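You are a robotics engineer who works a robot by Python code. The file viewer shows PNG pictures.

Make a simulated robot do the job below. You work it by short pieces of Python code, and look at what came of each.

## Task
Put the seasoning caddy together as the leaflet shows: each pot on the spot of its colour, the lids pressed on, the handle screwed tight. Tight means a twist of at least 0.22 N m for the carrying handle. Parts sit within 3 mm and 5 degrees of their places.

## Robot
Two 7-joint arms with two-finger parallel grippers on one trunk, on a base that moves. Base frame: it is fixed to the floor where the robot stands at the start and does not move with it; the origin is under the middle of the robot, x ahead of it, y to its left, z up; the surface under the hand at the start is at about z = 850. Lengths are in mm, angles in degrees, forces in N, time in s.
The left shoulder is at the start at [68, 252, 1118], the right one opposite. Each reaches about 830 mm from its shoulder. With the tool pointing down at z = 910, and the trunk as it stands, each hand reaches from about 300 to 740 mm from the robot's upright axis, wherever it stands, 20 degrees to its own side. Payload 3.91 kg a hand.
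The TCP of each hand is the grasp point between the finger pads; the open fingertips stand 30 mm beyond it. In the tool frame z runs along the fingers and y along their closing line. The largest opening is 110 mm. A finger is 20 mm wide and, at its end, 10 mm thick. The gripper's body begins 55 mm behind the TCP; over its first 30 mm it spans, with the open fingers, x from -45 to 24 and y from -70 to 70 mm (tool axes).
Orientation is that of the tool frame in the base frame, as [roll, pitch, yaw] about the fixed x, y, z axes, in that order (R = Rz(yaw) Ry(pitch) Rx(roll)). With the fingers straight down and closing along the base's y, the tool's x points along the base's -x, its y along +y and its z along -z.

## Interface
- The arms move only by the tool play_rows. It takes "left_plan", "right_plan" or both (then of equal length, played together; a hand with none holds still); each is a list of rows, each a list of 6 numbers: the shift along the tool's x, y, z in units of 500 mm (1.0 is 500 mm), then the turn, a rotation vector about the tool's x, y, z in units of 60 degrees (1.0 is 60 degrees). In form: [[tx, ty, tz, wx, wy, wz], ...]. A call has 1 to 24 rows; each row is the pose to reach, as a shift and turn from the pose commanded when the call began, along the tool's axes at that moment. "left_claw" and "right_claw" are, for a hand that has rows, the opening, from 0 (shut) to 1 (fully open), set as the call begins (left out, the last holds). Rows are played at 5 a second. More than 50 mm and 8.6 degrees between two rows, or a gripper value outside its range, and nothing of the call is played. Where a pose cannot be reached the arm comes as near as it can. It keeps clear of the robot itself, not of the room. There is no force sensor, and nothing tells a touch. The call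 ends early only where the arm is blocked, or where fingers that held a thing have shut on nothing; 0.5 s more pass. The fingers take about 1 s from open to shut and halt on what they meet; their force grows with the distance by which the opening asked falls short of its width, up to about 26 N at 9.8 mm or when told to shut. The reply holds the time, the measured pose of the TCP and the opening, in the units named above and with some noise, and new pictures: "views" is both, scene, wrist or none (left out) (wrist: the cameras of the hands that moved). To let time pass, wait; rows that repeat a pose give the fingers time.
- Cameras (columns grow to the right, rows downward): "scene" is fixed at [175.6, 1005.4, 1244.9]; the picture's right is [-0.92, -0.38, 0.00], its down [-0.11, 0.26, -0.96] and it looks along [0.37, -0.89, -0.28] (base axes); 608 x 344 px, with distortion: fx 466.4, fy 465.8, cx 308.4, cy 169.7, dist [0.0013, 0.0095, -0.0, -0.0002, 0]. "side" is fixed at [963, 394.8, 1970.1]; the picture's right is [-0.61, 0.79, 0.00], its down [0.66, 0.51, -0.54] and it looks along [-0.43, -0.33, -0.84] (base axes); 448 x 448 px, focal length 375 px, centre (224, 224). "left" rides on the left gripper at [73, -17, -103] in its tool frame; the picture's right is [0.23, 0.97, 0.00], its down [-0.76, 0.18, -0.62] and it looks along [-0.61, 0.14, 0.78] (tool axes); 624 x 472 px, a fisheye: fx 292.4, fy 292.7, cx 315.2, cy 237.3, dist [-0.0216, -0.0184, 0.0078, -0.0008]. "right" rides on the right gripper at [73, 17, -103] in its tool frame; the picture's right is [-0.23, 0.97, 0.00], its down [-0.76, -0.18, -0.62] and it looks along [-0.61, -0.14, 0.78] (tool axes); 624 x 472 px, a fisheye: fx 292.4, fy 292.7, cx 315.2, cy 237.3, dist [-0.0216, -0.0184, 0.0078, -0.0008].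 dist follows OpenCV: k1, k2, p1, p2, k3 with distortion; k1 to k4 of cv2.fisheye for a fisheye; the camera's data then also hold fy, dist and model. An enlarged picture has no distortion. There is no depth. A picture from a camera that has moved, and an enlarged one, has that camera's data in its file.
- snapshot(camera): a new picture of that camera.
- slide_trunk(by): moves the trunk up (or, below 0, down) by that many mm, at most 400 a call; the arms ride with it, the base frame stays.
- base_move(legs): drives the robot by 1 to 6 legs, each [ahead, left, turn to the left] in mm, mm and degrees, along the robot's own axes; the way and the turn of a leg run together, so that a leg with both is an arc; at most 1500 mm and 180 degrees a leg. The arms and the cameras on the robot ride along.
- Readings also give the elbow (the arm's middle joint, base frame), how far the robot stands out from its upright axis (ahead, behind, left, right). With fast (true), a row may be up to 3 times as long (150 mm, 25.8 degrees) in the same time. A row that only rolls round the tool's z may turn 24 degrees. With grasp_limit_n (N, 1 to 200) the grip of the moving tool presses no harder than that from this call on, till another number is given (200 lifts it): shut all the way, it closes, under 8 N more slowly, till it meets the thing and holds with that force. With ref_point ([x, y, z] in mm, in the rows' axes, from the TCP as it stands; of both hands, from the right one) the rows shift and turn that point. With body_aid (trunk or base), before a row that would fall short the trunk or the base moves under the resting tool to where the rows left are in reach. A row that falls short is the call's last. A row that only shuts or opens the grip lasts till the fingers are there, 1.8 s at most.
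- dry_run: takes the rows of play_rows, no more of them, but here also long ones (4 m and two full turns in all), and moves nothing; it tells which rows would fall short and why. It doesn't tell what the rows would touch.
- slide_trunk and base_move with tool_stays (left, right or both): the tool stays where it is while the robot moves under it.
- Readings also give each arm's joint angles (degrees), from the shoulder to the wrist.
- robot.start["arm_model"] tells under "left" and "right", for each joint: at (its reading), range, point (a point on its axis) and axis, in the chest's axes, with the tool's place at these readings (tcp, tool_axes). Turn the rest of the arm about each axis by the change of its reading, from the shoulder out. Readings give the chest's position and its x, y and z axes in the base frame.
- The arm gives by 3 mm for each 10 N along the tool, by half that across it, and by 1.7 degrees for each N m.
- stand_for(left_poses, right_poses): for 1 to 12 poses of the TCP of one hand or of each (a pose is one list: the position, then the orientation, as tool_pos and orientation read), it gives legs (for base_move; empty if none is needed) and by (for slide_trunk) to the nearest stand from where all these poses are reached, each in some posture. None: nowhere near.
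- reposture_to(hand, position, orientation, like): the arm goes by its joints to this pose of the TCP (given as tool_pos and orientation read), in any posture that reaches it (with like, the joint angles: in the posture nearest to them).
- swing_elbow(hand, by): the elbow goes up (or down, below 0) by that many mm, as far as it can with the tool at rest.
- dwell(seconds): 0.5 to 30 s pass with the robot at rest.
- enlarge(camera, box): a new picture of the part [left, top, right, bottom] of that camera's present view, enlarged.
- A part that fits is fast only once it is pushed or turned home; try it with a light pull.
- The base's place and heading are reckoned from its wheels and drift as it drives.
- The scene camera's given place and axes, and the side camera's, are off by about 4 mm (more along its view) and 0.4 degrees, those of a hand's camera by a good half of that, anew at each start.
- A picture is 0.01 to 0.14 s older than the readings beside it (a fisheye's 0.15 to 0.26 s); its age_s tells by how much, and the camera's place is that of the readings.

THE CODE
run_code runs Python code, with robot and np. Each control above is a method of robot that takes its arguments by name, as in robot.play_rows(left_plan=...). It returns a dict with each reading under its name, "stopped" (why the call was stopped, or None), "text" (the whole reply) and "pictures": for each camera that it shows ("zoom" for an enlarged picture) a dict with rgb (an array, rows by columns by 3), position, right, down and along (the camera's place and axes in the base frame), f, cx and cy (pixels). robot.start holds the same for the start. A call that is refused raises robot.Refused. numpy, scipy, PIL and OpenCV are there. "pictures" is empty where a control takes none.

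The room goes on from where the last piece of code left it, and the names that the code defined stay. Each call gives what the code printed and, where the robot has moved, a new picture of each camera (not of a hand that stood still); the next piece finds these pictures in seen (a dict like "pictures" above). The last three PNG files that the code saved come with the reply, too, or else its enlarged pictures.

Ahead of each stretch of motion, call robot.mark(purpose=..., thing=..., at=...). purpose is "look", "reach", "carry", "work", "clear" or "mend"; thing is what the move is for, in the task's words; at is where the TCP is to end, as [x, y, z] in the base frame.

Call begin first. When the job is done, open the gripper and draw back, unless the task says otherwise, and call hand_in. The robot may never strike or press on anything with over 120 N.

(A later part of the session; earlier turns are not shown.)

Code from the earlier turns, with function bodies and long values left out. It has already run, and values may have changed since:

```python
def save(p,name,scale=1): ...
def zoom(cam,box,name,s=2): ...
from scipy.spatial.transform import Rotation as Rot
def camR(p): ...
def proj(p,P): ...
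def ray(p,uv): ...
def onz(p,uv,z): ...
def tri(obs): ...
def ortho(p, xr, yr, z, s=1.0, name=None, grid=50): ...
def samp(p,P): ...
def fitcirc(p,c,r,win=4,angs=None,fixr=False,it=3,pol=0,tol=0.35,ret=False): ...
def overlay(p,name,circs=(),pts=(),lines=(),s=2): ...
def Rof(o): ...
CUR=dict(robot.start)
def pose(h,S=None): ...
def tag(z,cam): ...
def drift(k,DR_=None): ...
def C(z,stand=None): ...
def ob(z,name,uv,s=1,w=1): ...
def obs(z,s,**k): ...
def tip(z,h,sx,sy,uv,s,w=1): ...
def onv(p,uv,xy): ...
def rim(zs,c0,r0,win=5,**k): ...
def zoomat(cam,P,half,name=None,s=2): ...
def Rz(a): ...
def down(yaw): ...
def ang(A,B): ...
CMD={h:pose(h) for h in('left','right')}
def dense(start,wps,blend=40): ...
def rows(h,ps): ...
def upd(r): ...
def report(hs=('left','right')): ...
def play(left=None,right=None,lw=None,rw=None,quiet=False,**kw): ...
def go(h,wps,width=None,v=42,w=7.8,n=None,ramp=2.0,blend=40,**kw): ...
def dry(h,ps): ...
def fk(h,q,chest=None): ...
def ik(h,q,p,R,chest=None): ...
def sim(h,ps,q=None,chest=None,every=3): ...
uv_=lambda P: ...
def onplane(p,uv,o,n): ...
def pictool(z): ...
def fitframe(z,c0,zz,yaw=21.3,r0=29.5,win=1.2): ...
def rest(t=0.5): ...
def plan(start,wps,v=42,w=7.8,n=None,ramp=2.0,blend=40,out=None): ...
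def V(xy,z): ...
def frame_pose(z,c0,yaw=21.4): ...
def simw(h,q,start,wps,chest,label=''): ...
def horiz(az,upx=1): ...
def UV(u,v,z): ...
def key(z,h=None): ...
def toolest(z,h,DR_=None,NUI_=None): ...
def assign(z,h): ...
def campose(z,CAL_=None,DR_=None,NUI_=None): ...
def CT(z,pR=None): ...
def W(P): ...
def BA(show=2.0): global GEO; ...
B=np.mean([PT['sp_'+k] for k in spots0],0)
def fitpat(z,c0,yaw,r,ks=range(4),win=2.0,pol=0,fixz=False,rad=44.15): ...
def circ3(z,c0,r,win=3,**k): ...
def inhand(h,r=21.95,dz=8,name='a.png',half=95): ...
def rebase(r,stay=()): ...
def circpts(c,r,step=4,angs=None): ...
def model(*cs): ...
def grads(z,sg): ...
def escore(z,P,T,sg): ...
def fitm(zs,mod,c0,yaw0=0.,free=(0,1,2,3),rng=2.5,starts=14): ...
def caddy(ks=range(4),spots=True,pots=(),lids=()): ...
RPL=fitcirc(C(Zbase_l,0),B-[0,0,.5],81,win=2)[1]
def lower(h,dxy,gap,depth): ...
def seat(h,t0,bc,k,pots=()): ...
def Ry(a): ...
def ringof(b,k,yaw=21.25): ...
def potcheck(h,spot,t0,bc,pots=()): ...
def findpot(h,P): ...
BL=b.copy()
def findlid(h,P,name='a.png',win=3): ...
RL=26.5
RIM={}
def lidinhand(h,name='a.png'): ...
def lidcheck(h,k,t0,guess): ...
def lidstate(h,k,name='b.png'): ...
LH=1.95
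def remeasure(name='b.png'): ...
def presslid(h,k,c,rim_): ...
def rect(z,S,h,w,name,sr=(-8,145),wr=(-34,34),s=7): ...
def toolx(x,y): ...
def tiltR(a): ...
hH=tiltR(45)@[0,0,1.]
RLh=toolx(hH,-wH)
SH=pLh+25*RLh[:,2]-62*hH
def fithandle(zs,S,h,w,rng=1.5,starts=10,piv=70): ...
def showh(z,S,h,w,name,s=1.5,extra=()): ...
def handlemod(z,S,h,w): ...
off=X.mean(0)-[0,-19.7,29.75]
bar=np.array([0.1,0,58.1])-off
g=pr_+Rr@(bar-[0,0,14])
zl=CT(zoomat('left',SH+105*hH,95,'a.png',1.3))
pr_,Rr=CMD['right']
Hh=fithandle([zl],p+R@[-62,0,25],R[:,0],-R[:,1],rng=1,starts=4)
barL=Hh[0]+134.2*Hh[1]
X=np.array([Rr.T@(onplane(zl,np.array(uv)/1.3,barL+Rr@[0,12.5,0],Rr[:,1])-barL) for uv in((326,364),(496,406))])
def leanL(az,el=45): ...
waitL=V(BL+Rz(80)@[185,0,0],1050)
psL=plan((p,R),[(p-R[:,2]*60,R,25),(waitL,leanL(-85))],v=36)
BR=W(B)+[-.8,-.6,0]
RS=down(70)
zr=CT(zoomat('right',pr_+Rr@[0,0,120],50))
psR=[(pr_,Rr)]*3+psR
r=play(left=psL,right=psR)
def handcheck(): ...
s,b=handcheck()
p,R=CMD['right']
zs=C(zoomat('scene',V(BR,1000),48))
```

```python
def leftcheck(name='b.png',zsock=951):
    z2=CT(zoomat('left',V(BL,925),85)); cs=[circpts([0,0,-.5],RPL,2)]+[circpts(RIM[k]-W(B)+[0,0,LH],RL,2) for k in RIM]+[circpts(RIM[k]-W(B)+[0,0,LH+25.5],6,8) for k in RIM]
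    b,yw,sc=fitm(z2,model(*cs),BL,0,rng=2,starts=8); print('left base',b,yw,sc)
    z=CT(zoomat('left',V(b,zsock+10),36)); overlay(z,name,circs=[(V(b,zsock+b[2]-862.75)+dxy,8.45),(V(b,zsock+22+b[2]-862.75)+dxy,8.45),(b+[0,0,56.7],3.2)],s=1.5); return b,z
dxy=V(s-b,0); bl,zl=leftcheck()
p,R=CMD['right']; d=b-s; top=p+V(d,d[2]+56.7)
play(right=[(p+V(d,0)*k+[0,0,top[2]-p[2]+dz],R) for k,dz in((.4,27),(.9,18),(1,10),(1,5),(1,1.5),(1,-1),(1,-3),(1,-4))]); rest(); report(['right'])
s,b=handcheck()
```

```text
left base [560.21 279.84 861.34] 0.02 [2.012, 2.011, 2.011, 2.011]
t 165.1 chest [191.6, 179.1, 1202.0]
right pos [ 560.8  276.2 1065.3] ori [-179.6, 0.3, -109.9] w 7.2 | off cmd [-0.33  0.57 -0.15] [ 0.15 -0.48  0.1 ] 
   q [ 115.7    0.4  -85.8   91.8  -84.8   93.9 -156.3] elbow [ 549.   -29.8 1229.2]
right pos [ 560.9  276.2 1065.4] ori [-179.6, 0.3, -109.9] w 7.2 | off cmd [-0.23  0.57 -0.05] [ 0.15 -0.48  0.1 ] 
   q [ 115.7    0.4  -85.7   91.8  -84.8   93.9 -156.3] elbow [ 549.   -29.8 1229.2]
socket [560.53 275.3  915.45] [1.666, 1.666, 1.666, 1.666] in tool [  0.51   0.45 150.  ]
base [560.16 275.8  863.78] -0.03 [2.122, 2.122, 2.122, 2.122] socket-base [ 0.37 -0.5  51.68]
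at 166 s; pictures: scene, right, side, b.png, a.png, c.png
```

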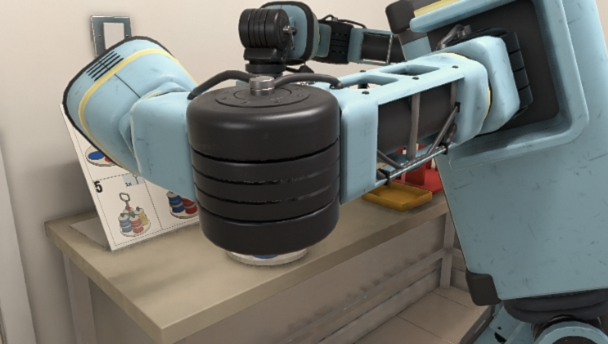

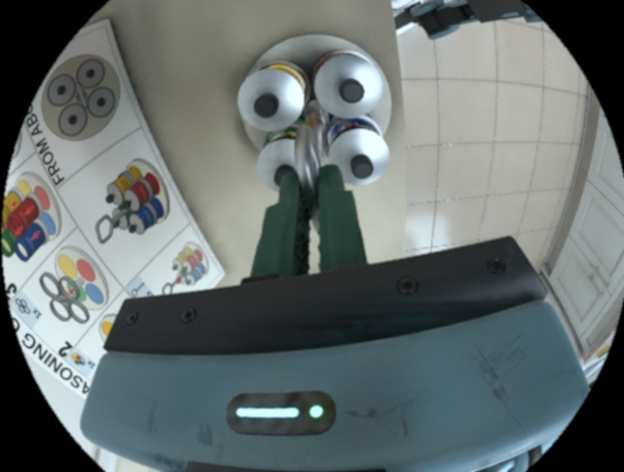

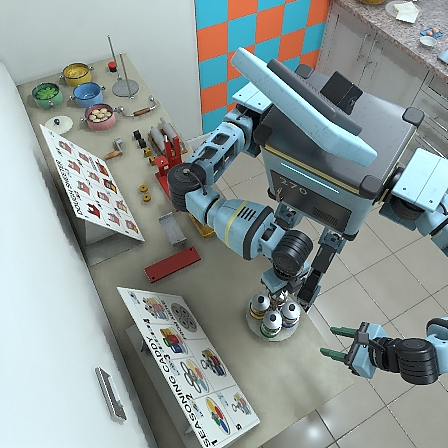

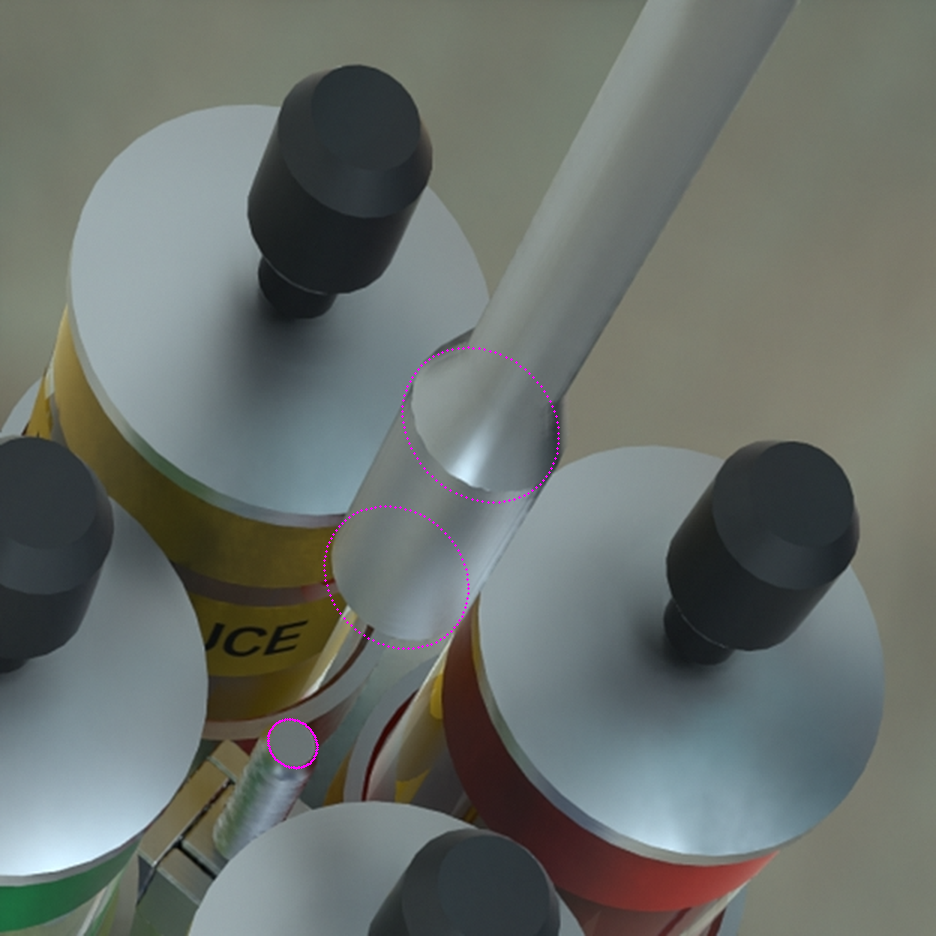

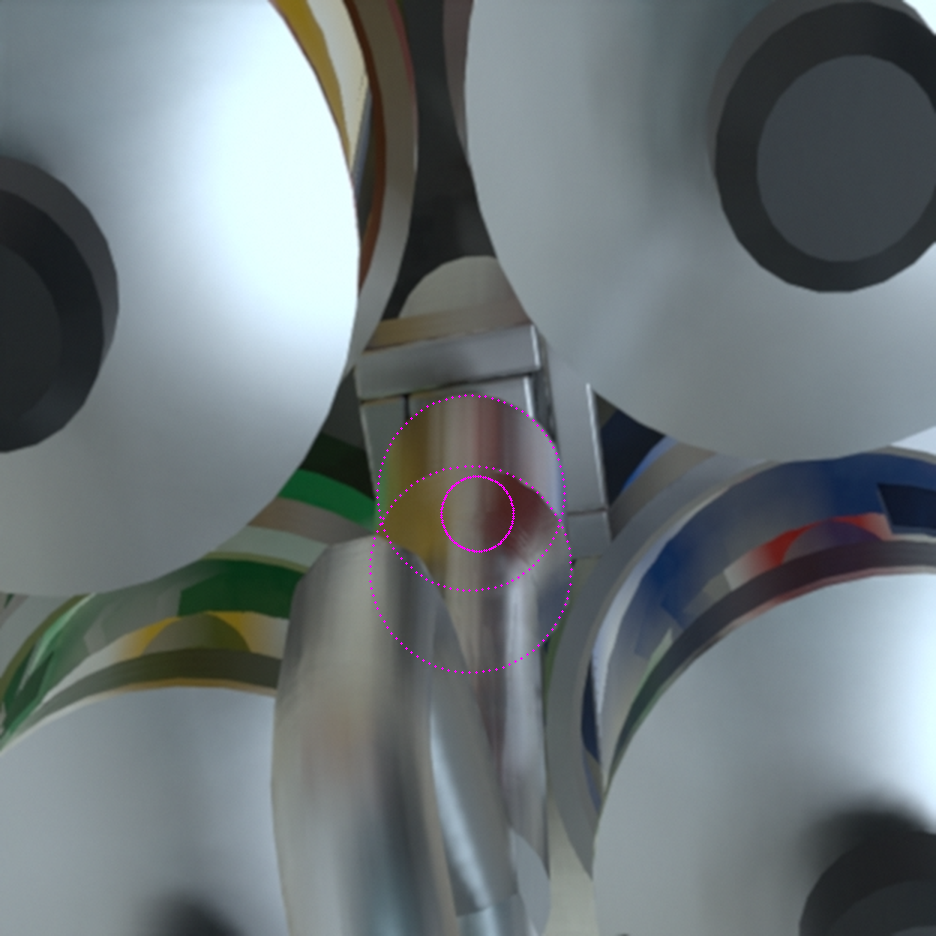

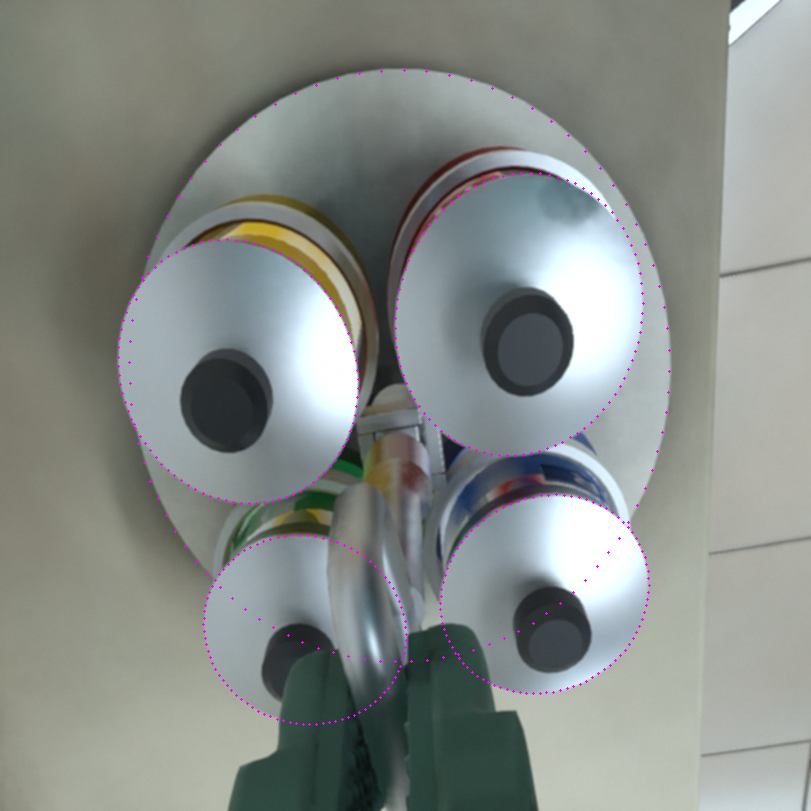

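```python
def lzoom(name=None):
    z=CT(zoomat('left',V(bl,945),36)); 
    if name: save(z,name,1.5)
    return z
def shoulder(z,z0,bl_=None,name='b.png'):
    b0=bl if bl_ is None else bl_; az=np.degrees(np.arctan2(*(z['position']-b0)[[1,0]]))
    m=model(circpts([0,0,22],8.45,angs=az+np.arange(-90,91,4)),circpts([0,0,0],8.45,angs=az+np.arange(-90,91,4)))
    q=fitm(z,m,b0+[0,0,z0],free=(2,),rng=4,starts=10); print('socket bottom above base',round(q[0][2]-b0[2],2),q[2])
    if name: overlay(z,name,circs=[(q[0],8.45),(q[0]+[0,0,22],8.45)],s=1.5)
    return q[0][2]-b0[2]
shoulder(lzoom(),52.9)
p,R=CMD['right']
play(right=[(p+[-.5,.6,dz],R) for dz in(-1,-3.5,-6.5,-8.5,-9)]); 
h1=shoulder(lzoom(),44.5)
s,b=handcheck()
```

```text
socket bottom above base 53.1 [1.641, 1.641, 1.641, 1.641]
t 167.0 chest [191.6, 179.1, 1202.0]
right pos [ 559.8  276.6 1056.4] ori [-179.7, 0.3, -109.9] w 7.2 | off cmd [-0.83  0.37 -0.05] [ 0.18 -0.38  0.1 ] 
   q [ 114.9    0.5  -86.4   92.2  -85.6   93.2 -156.1] elbow [ 552.5  -33.3 1226.1]
socket bottom above base 44.36 [1.497, 1.497, 1.497, 1.496]
socket [560.44 275.83 906.45] [1.553, 1.553, 1.553, 1.552] in tool [  0.44   0.04 150.  ]
base [560.6  275.94 863.21] -0.08 [1.992, 1.992, 1.992, 1.992] socket-base [-0.16 -0.11 43.25]
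at 167 s; pictures: scene, right, side, b.png, a.png, c.png
```

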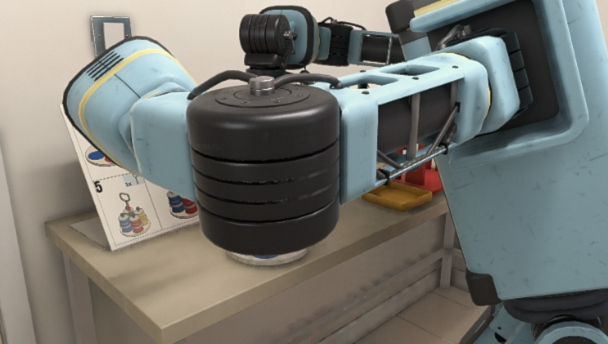

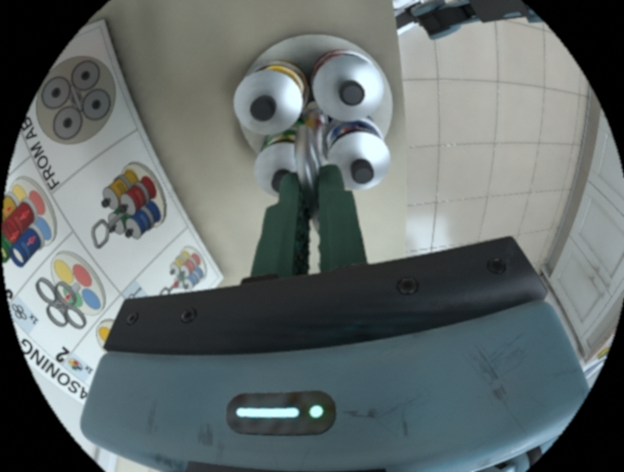

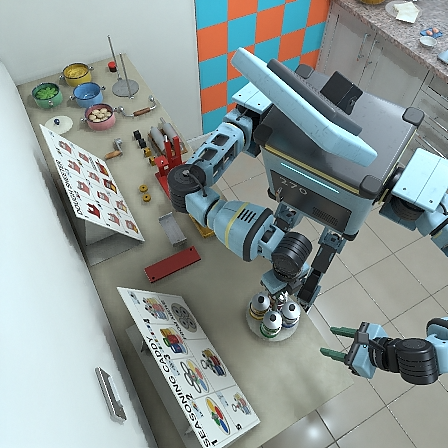

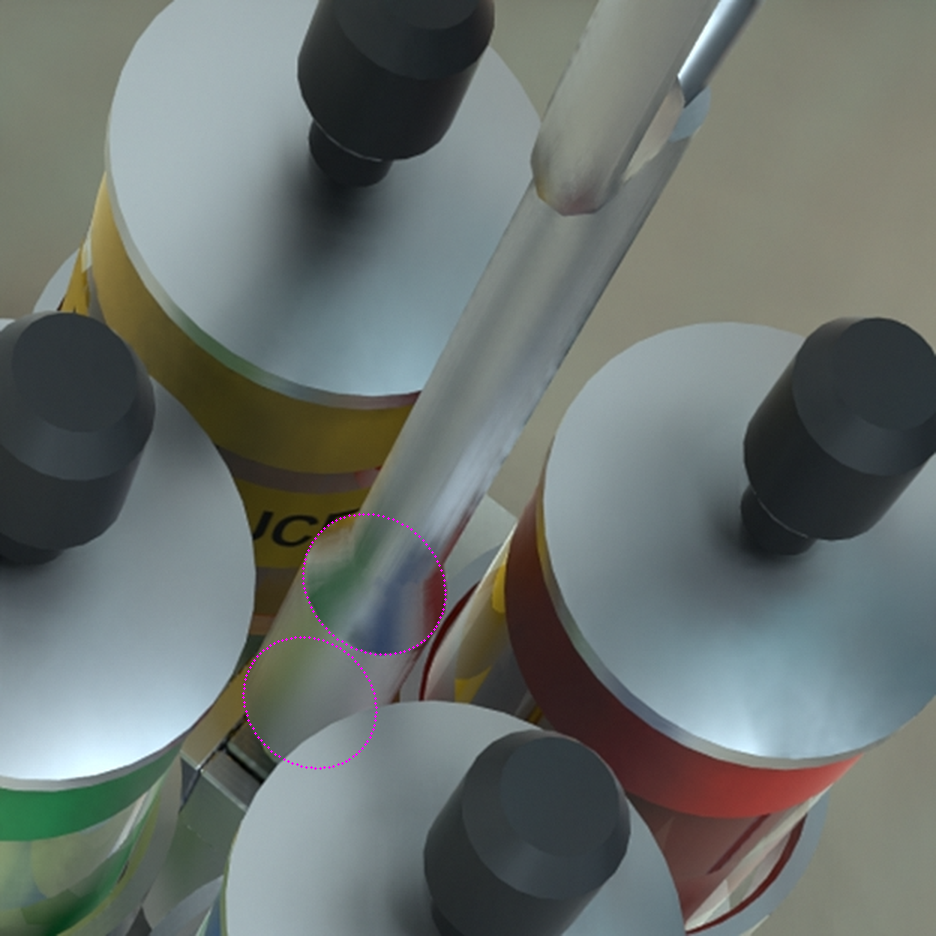

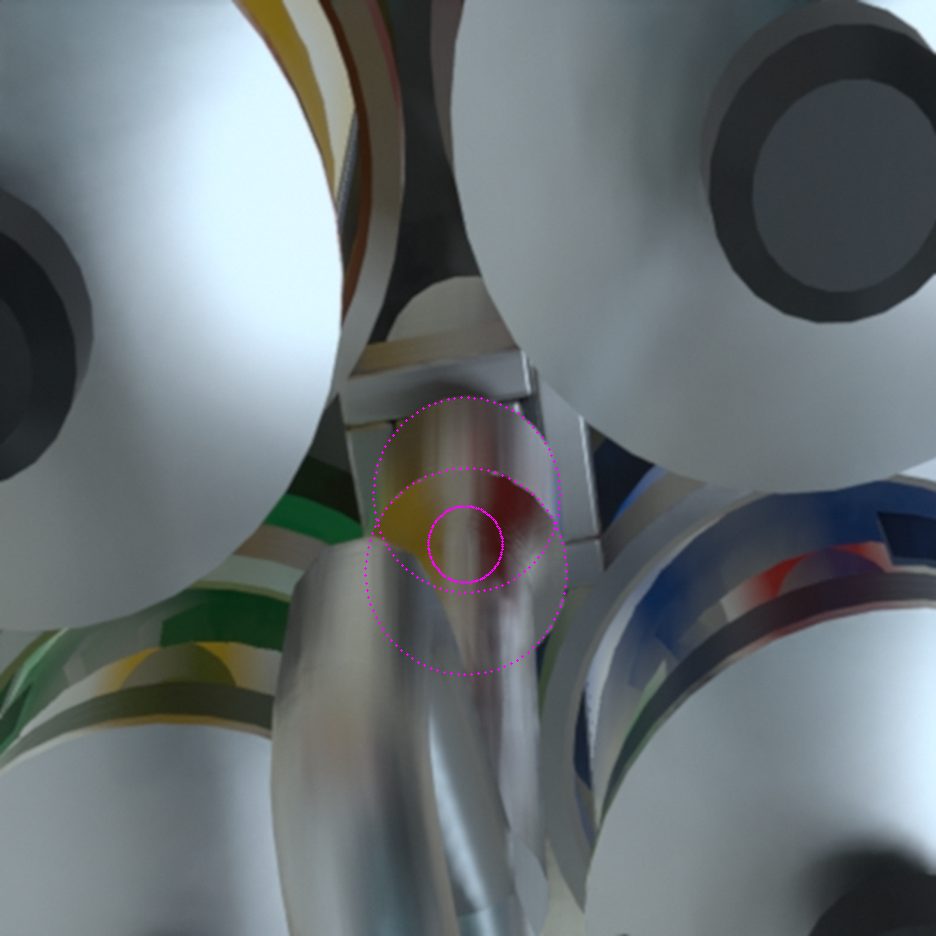

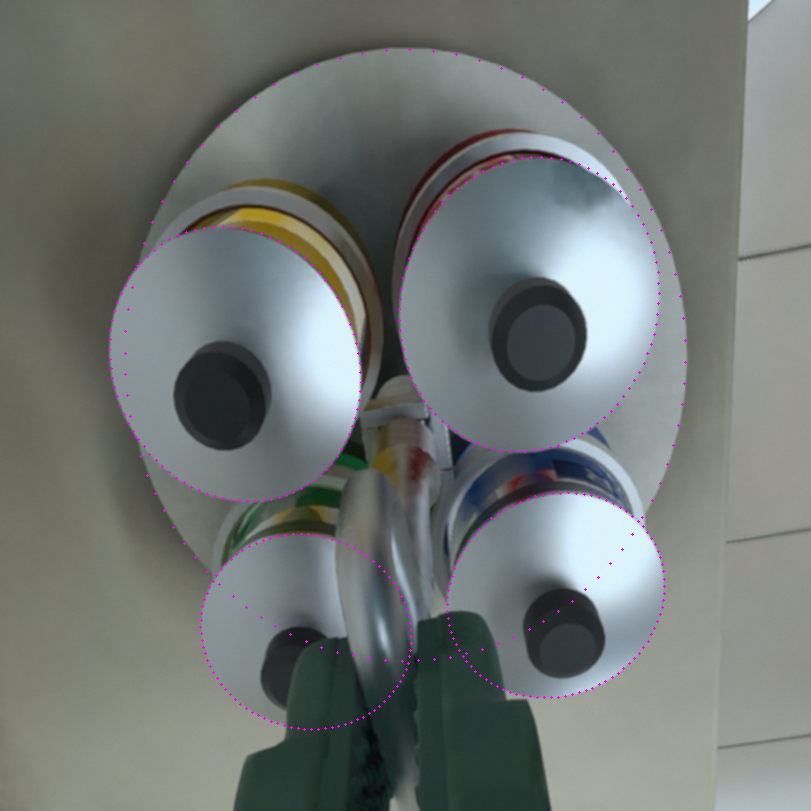

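```python
p,R=CMD['right']; ZREF=p[2]-h1
play(right=[(p+[0,0,dz],R) for dz in(-1.5,-4,-6,-6.7,-6.8)]); 
h2=shoulder(lzoom(),40); print('asked',CMD['right'][0][2]-ZREF)
s,b=handcheck()
```

```text
t 168.2 chest [191.1, 178.9, 1202.1]
right pos [ 560.4  277.  1055.9] ori [-179.6, 0.3, -109.9] w 7.2 | off cmd [-0.23  0.77  6.25] [ 0.15 -0.48  0.1 ] 
   q [ 114.7    0.3  -86.6   91.9  -85.8   93.2 -156.3] elbow [ 549.9  -31.2 1225.8]
socket bottom above base 41.0 [1.017, 1.017, 1.017, 1.017]
asked 37.56107057709801
socket [559.73 275.9  899.65] [1.595, 1.594, 1.594, 1.594] in tool [  0.62   0.73 150.  ]
base [559.65 275.88 858.3 ] -0.02 [1.997, 1.997, 1.997, 1.997] socket-base [ 0.09  0.02 41.35]
at 168 s; pictures: scene, side, b.png, a.png, c.png
```

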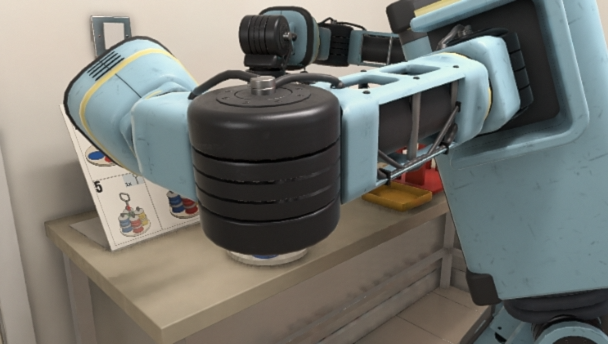

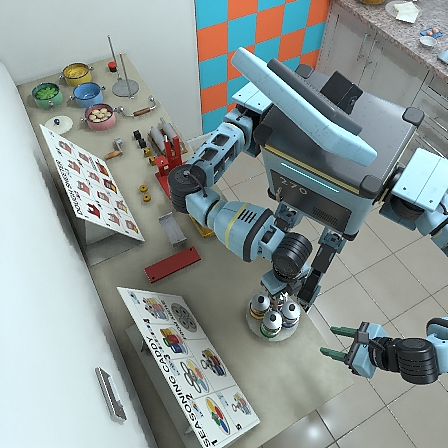

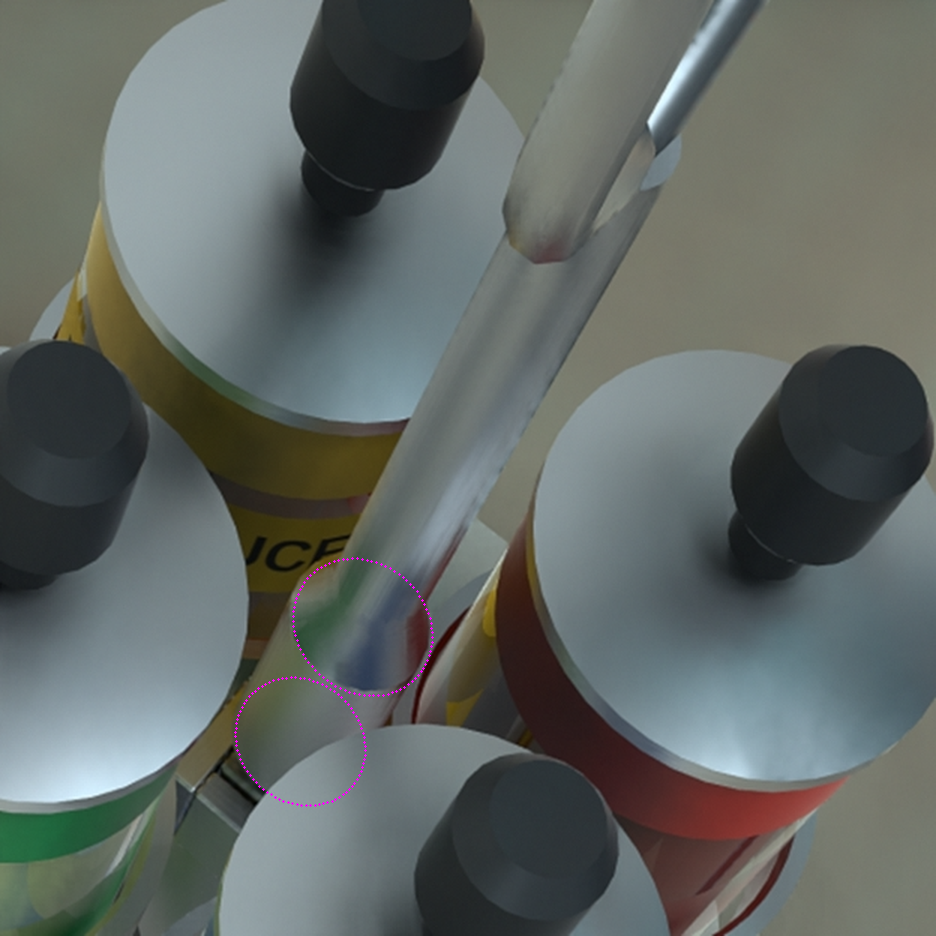

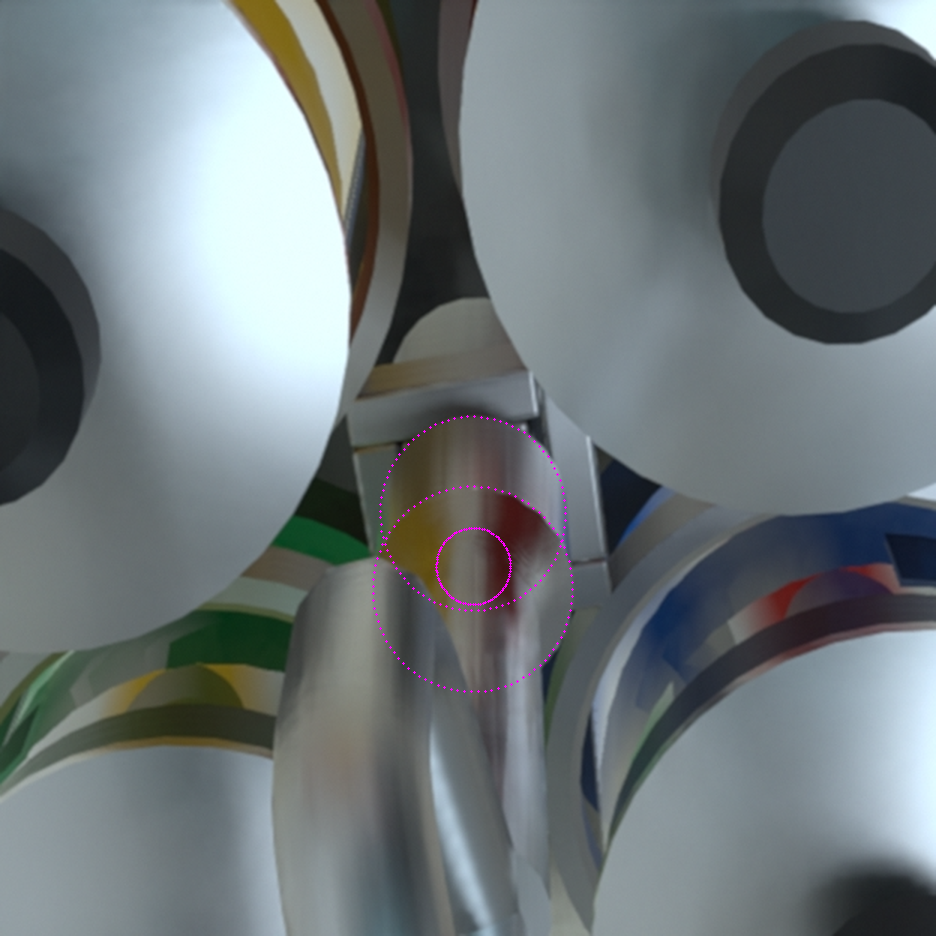

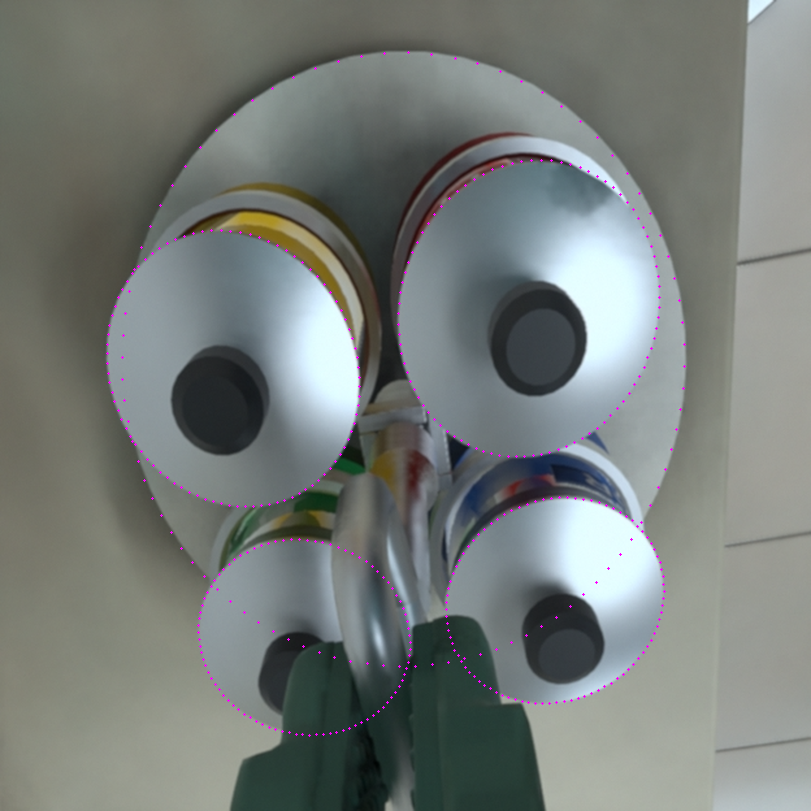

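```python
BL=np.array([560.3,279.5,861.6]); eB=Rz(111.1)@np.array([1.,0,0]); RH=leanL(-68.9)
pH=BL+[0,0,-.5]+53*eB-RH@[-9.5,0,29.6]
psL=plan(CMD['left'],[(pH+eB*45+[0,0,40],RH,30),(pH+eB*6+[0,0,10],RH)],v=34); sim('left',psL,every=4)
r=robot.dry_run(left_plan=rows('left',psL+[(pH-[0,0,5],RH)])); print(r['text']); assert 'every row' in r['text']
p,R=CMD['right']
robot.mark(purpose='reach',thing='base plate, to hold it while the handle is screwed',at=list(map(float,pH)))
r=play(left=psL,right=[(p+[0,0,1],R),(p+[0,0,2],R)],lw=80); rest()
z2=CT(zoomat('left',V(BL,900)+eB*30,170)); cs=[circpts([0,0,-.5],RPL,2)]+[circpts(RIM[k]-W(B)+[0,0,LH],RL,2) for k in RIM]+[circpts(RIM[k]-W(B)+[0,0,LH+25.5],6,8) for k in RIM]; lidded=model(*cs)
b2,yw,sc=fitm(z2,lidded,BL,0,rng=2,starts=8); print('left base',b2,yw,sc)
overlay(z2,'a.png',circs=[(b2-[0,0,.5],RPL)]+[(b2+RIM[k]-W(B)+[0,0,LH],RL) for k in RIM],pts=[b2+53*eB+RH[:,1]*y for y in(-50,-40,40,50)],s=1.6)
```

```text
3 [549. 416. 978.] q [ 83.  76. -76. 126. 105. -46. 139.] err 0.0 elbow [ 288.  751. 1153.]
7 [533. 350. 901.] q [ 75.  66. -83. 129.  70. -35. 169.] err 0.0 elbow [ 324.  729. 1106.]
8 [534. 348. 899.] q [ 75.  66. -84. 129.  70. -35. 170.] err 0.0 elbow [ 326.  728. 1104.]
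every row is in reach
t 170.5 chest [191.5, 179.2, 1202.2]
left pos [533.7 345.6 899.9] ori [179.7, -45.1, -69.0] w 80.0 | off cmd [-0.24 -2.2   1.15] [-0.17  0.16 -0.31] 
   q [ 75.5  65.6 -84.3 129.2  69.7 -34.4 170.2] elbow [ 327.5  729.8 1104.5]
right pos [ 560.3  276.9 1055.9] ori [-179.4, 0.3, -109.8] w 7.2 | off cmd [-0.33  0.67  4.25] [ 0.08 -0.67  0.2 ] 
   q [ 114.7    0.4  -86.6   92.2  -85.9   93.1 -156.1] elbow [ 549.3  -32.3 1225. ]
left base [560.8  278.34 861.35] 0.2 [1.865, 1.865, 1.865, 1.865]
at 171 s; pictures: scene, left, side, a.png
```

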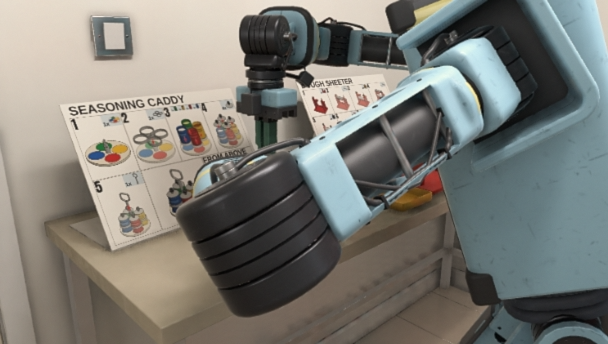

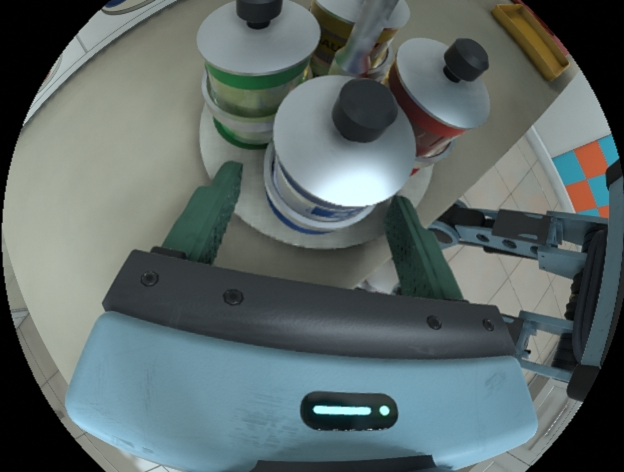

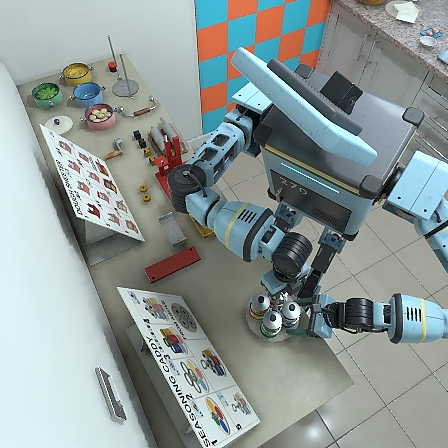

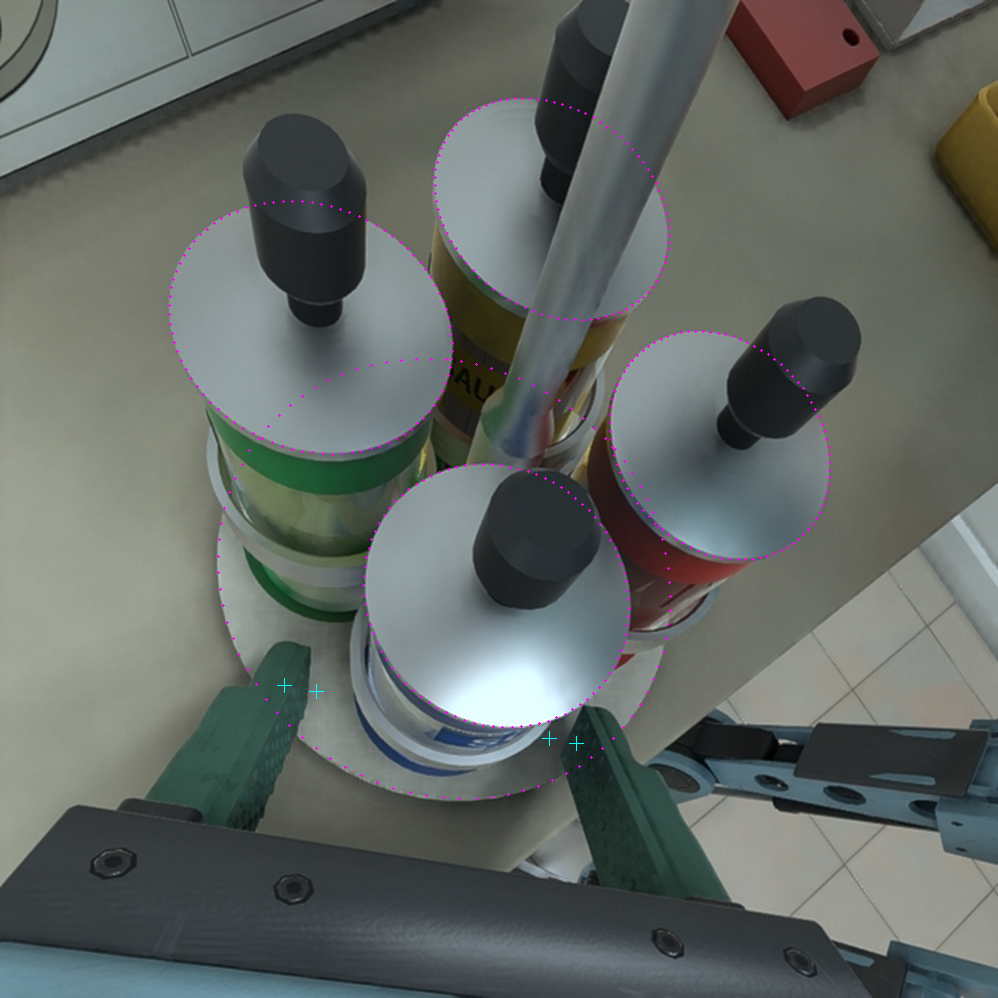

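```python
BL=b2.copy(); RH=leanL(-71); pH=BL+[0,0,-.5]+53*eB-RH@[-9.5,0,29.6]
robot.mark(purpose='work',thing='hold the base plate down',at=list(map(float,pH)))
r=play(left=[(pH+eB*a+[0,0,dz],RH) for a,dz in((3.5,7),(1,2.5),(-.3,-1),(-1.2,-3.8),(-1.6,-5))]); assert not r['stopped']
def roll(a,step=20,dz=0,width=None,**kw):
    n=max(1,int(np.ceil(abs(a)/step))+(1 if abs(a)>step else 0)); wts=np.ones(n); 
    if n>2: wts[0]=wts[-1]=.5
    s=np.cumsum(wts)/wts.sum(); args=dict(right_plan=[[0,0,float(-dz*k/500),0,0,float(a*k/60)] for k in s])
    if width is not None: args['right_claw']=width/110
    r=robot.play_rows(**args,**kw); upd(r); p,R=CMD['right']; CMD['right']=(p+R@[0,0,-dz],R@Rz(a))
    print('rolled',a,'t',CUR['clock'],r['stopped'],[l for l in r['text'].split('\n') if 'allow' in l or 'reach' in l]); report(['right']); return r
def state(name='a.png',b0=None):
    p,R=CMD['right']; z2=CT(zoomat('right',V(BR,930),100)); rp,rR=pose('right')
    lag=np.degrees(Rot.from_matrix(rR@R.T).as_rotvec())[2]
    b,yw,sc=fitm(z2,lidded,V(p,863.3-(rp[2]-p[2])),-lag,rng=1.5,starts=6); print('hand above base',round(p[2]-b[2],2),'socket above frame',round(p[2]-b[2]-148.9-37.4,2),'xy',(p-b)[:2],'preload',round(863.2-b[2],2),'base yaw in cmd frame',yw,sc[:2])
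    overlay(z2,name,circs=[(b-[0,0,.5],RPL)]+[(b+Rz(yw)@(RIM[k]-W(B))+[0,0,LH],RL) for k in RIM],s=1.2)
    zs=C(zoomat('side',V(W(B),925),37)); q=fitm(zs,lidded,W(B),0,free=(0,1,3),rng=1.5,starts=4); print('side: base moved',q[0]-W(B),'turned',q[1]); save(zs,'b.png',1.5)
    return b,yw
state()
robot.mark(purpose='work',thing='screw the carrying handle tight',at=list(map(float,CMD['right'][0])))
roll(150); rest(); state();
```

```text
t 172.1 chest [191.4, 181.3, 1202.6]
left pos [536.9 340.5 891.4] ori [-180.0, -45.6, -70.8] w 80.4 | off cmd [-0.77  0.76  7.9 ] [-0.57 -0.2   0.2 ] 
   q [ 75.   63.7 -84.7 126.9  71.2 -33.7 166.8] elbow [ 336.8  722.5 1096.3]
hand above base 191.39 socket above frame 5.09 xy [0.62 0.42] preload 2.93 base yaw in cmd frame -0.06 [1.929, 1.929]
side: base moved [0.07 0.03 0.  ] turned 0.11
rolled 150 t 174.3 None ["right joints allow a turn about the tool's z of: [180.0, -160.0]"]
right pos [ 560.2  277.6 1055.1] ori [179.4, 0.2, 100.3] w 7.2 | off cmd [-0.43  1.37  3.45] [-0.09 -0.63  0.3 ] 
   q [119.    0.3 -91.1  91.8 -81.8  88.8  -7. ] elbow [ 544.   -32.3 1245.8]
hand above base 191.11 socket above frame 4.81 xy [ 1.19 -0.32] preload 2.66 base yaw in cmd frame -0.29 [1.842, 1.842]
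side: base moved [0.04 0.11 0.  ] turned -0.01
at 175 s; pictures: scene, right, left, side, a.png, b.png
```

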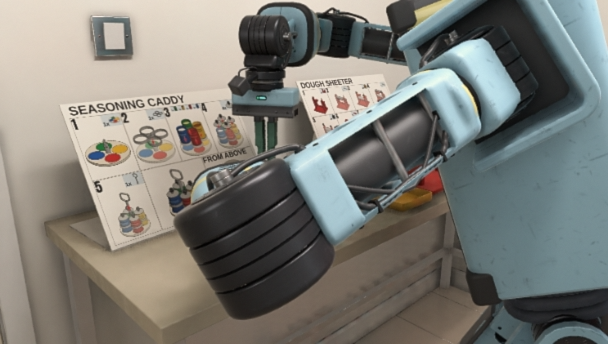

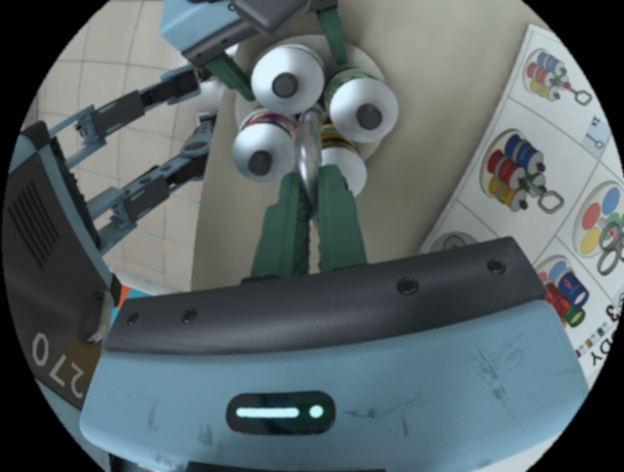

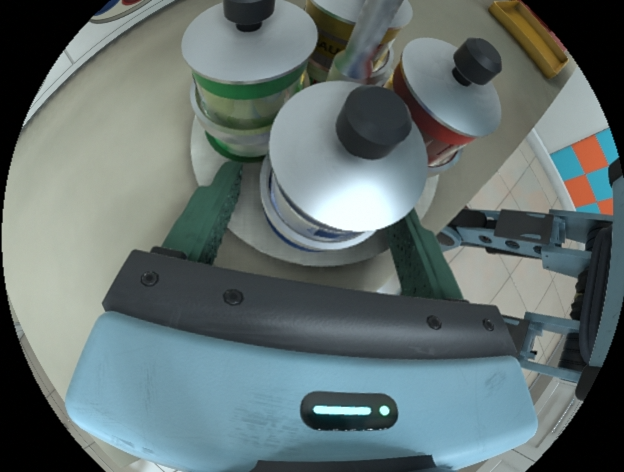

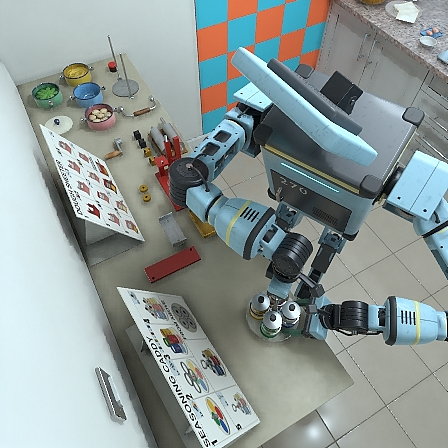

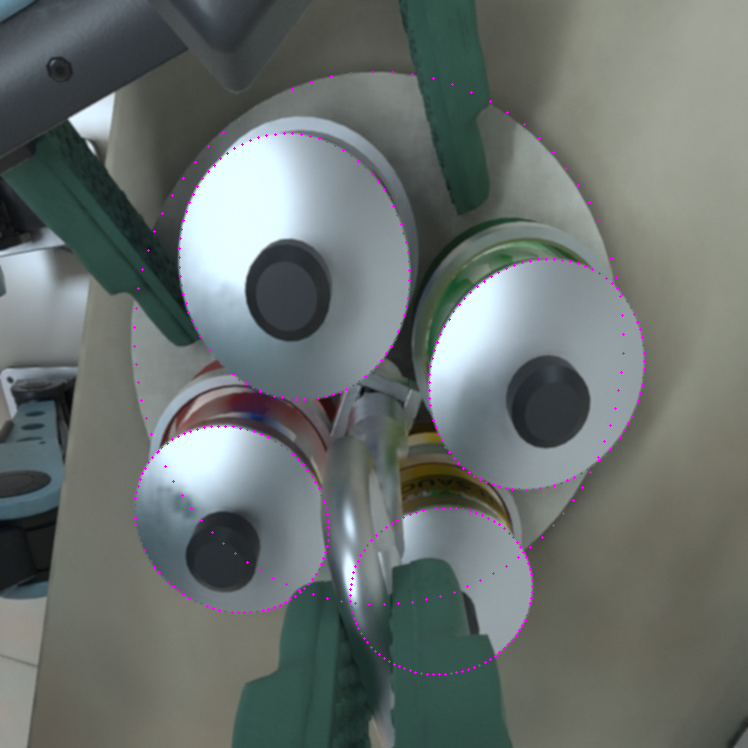

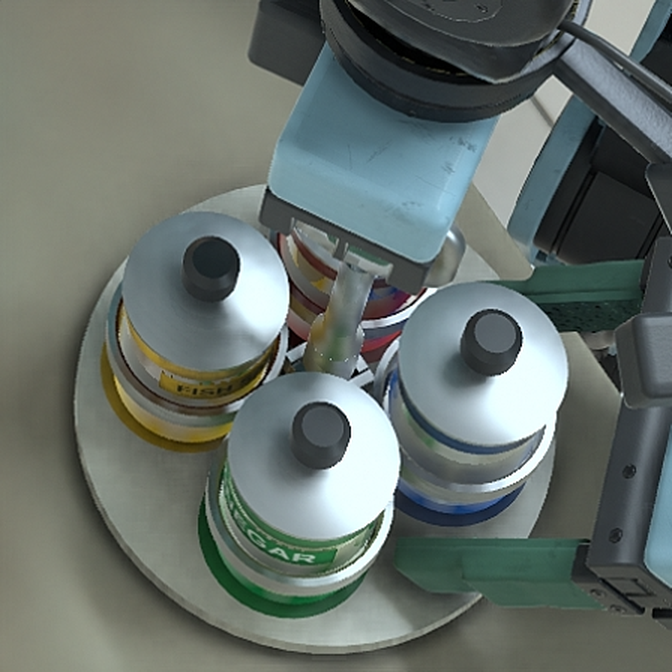

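```python
import inspect
report(['left','right'])
state()
print(CMD['right'])
```

```text
left pos [538.5 337.8 891.7] ori [-180.0, -46.1, -70.8] w 80.6 | off cmd [ 0.83 -1.94  8.2 ] [-1.04 -0.36  0.2 ] 
   q [ 74.9  63.4 -84.6 126.7  71.1 -33.2 166.9] elbow [ 337.9  722.7 1096.2]
right pos [ 560.2  277.6 1055.1] ori [179.4, 0.2, 100.3] w 7.2 | off cmd [-0.43  1.37  3.45] [-0.09 -0.63  0.3 ] 
   q [119.    0.3 -91.1  91.8 -81.8  88.8  -7. ] elbow [ 544.   -32.3 1245.8]
hand above base 191.15 socket above frame 4.85 xy [ 1.18 -0.32] preload 2.7 base yaw in cmd frame -0.29 [1.847, 1.847]
side: base moved [0.05 0.1  0.  ] turned -0.01
(array([ 560.63,  276.23, 1051.65]), array([[-0.17,  0.98,  0.  ],
       [ 0.98,  0.17,  0.  ],
       [ 0.  ,  0.  , -1.  ]]))
at 175 s; pictures: a.png, b.png
```

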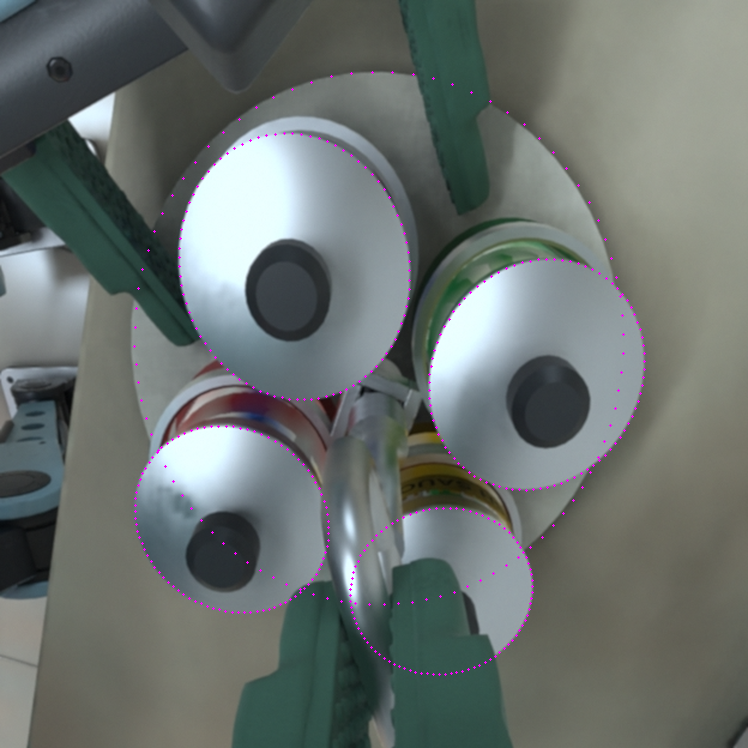

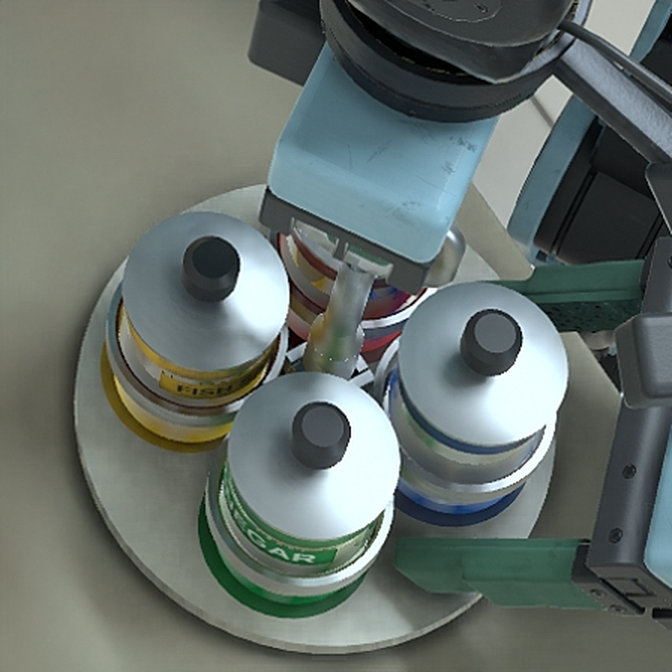

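```python
robot.mark(purpose="work", thing="screw the carrying handle tight", at=[560.6,276.2,1051.7])
def lagw():
    p,R=CMD['right']; rp,rR=pose('right')
    return np.degrees(Rot.from_matrix(rR@R.T).as_rotvec())[2]
print([k for k in CUR.keys()])
r=roll(110)
TOT=260
print('lag',lagw())
state()
```

```text
['stopped', 'text', 'clock', 'left_tool_pos', 'left_orientation', 'left_width', 'left_joint angles', 'left_elbow', 'right_tool_pos', 'right_orientation', 'right_width', 'right_joint angles', 'right_elbow', 'trunk travel left (down, up)', 'robot x, y, heading', 'stands out', 'chest position', 'chest axes', 'pictures', 'arm_model', "right joints allow a turn about the tool's z of", "left joints allow a turn about the tool's z of", 'right hand out of reach, approached as far as the arm can']
rolled 110 t 176.5 None ["right joints allow a turn about the tool's z of: [70.0, -270.0]"]
right pos [ 560.1  277.7 1054.7] ori [-179.9, -0.4, -9.7] w 7.2 | off cmd [-0.53  1.47  3.05] [ 0.03 -0.41  0.3 ] 
   q [123.6   0.  -96.1  91.8 -77.   83.7 102. ] elbow [ 542.3  -31.9 1271.1]
lag 0.3003477712253047
hand above base 191.05 socket above frame 4.75 xy [0.69 0.01] preload 2.6 base yaw in cmd frame -4.95 [1.849, 1.849]
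side: base moved [0.07 0.03 0.  ] turned 0.14
at 176 s; pictures: scene, right, side, a.png, b.png
```

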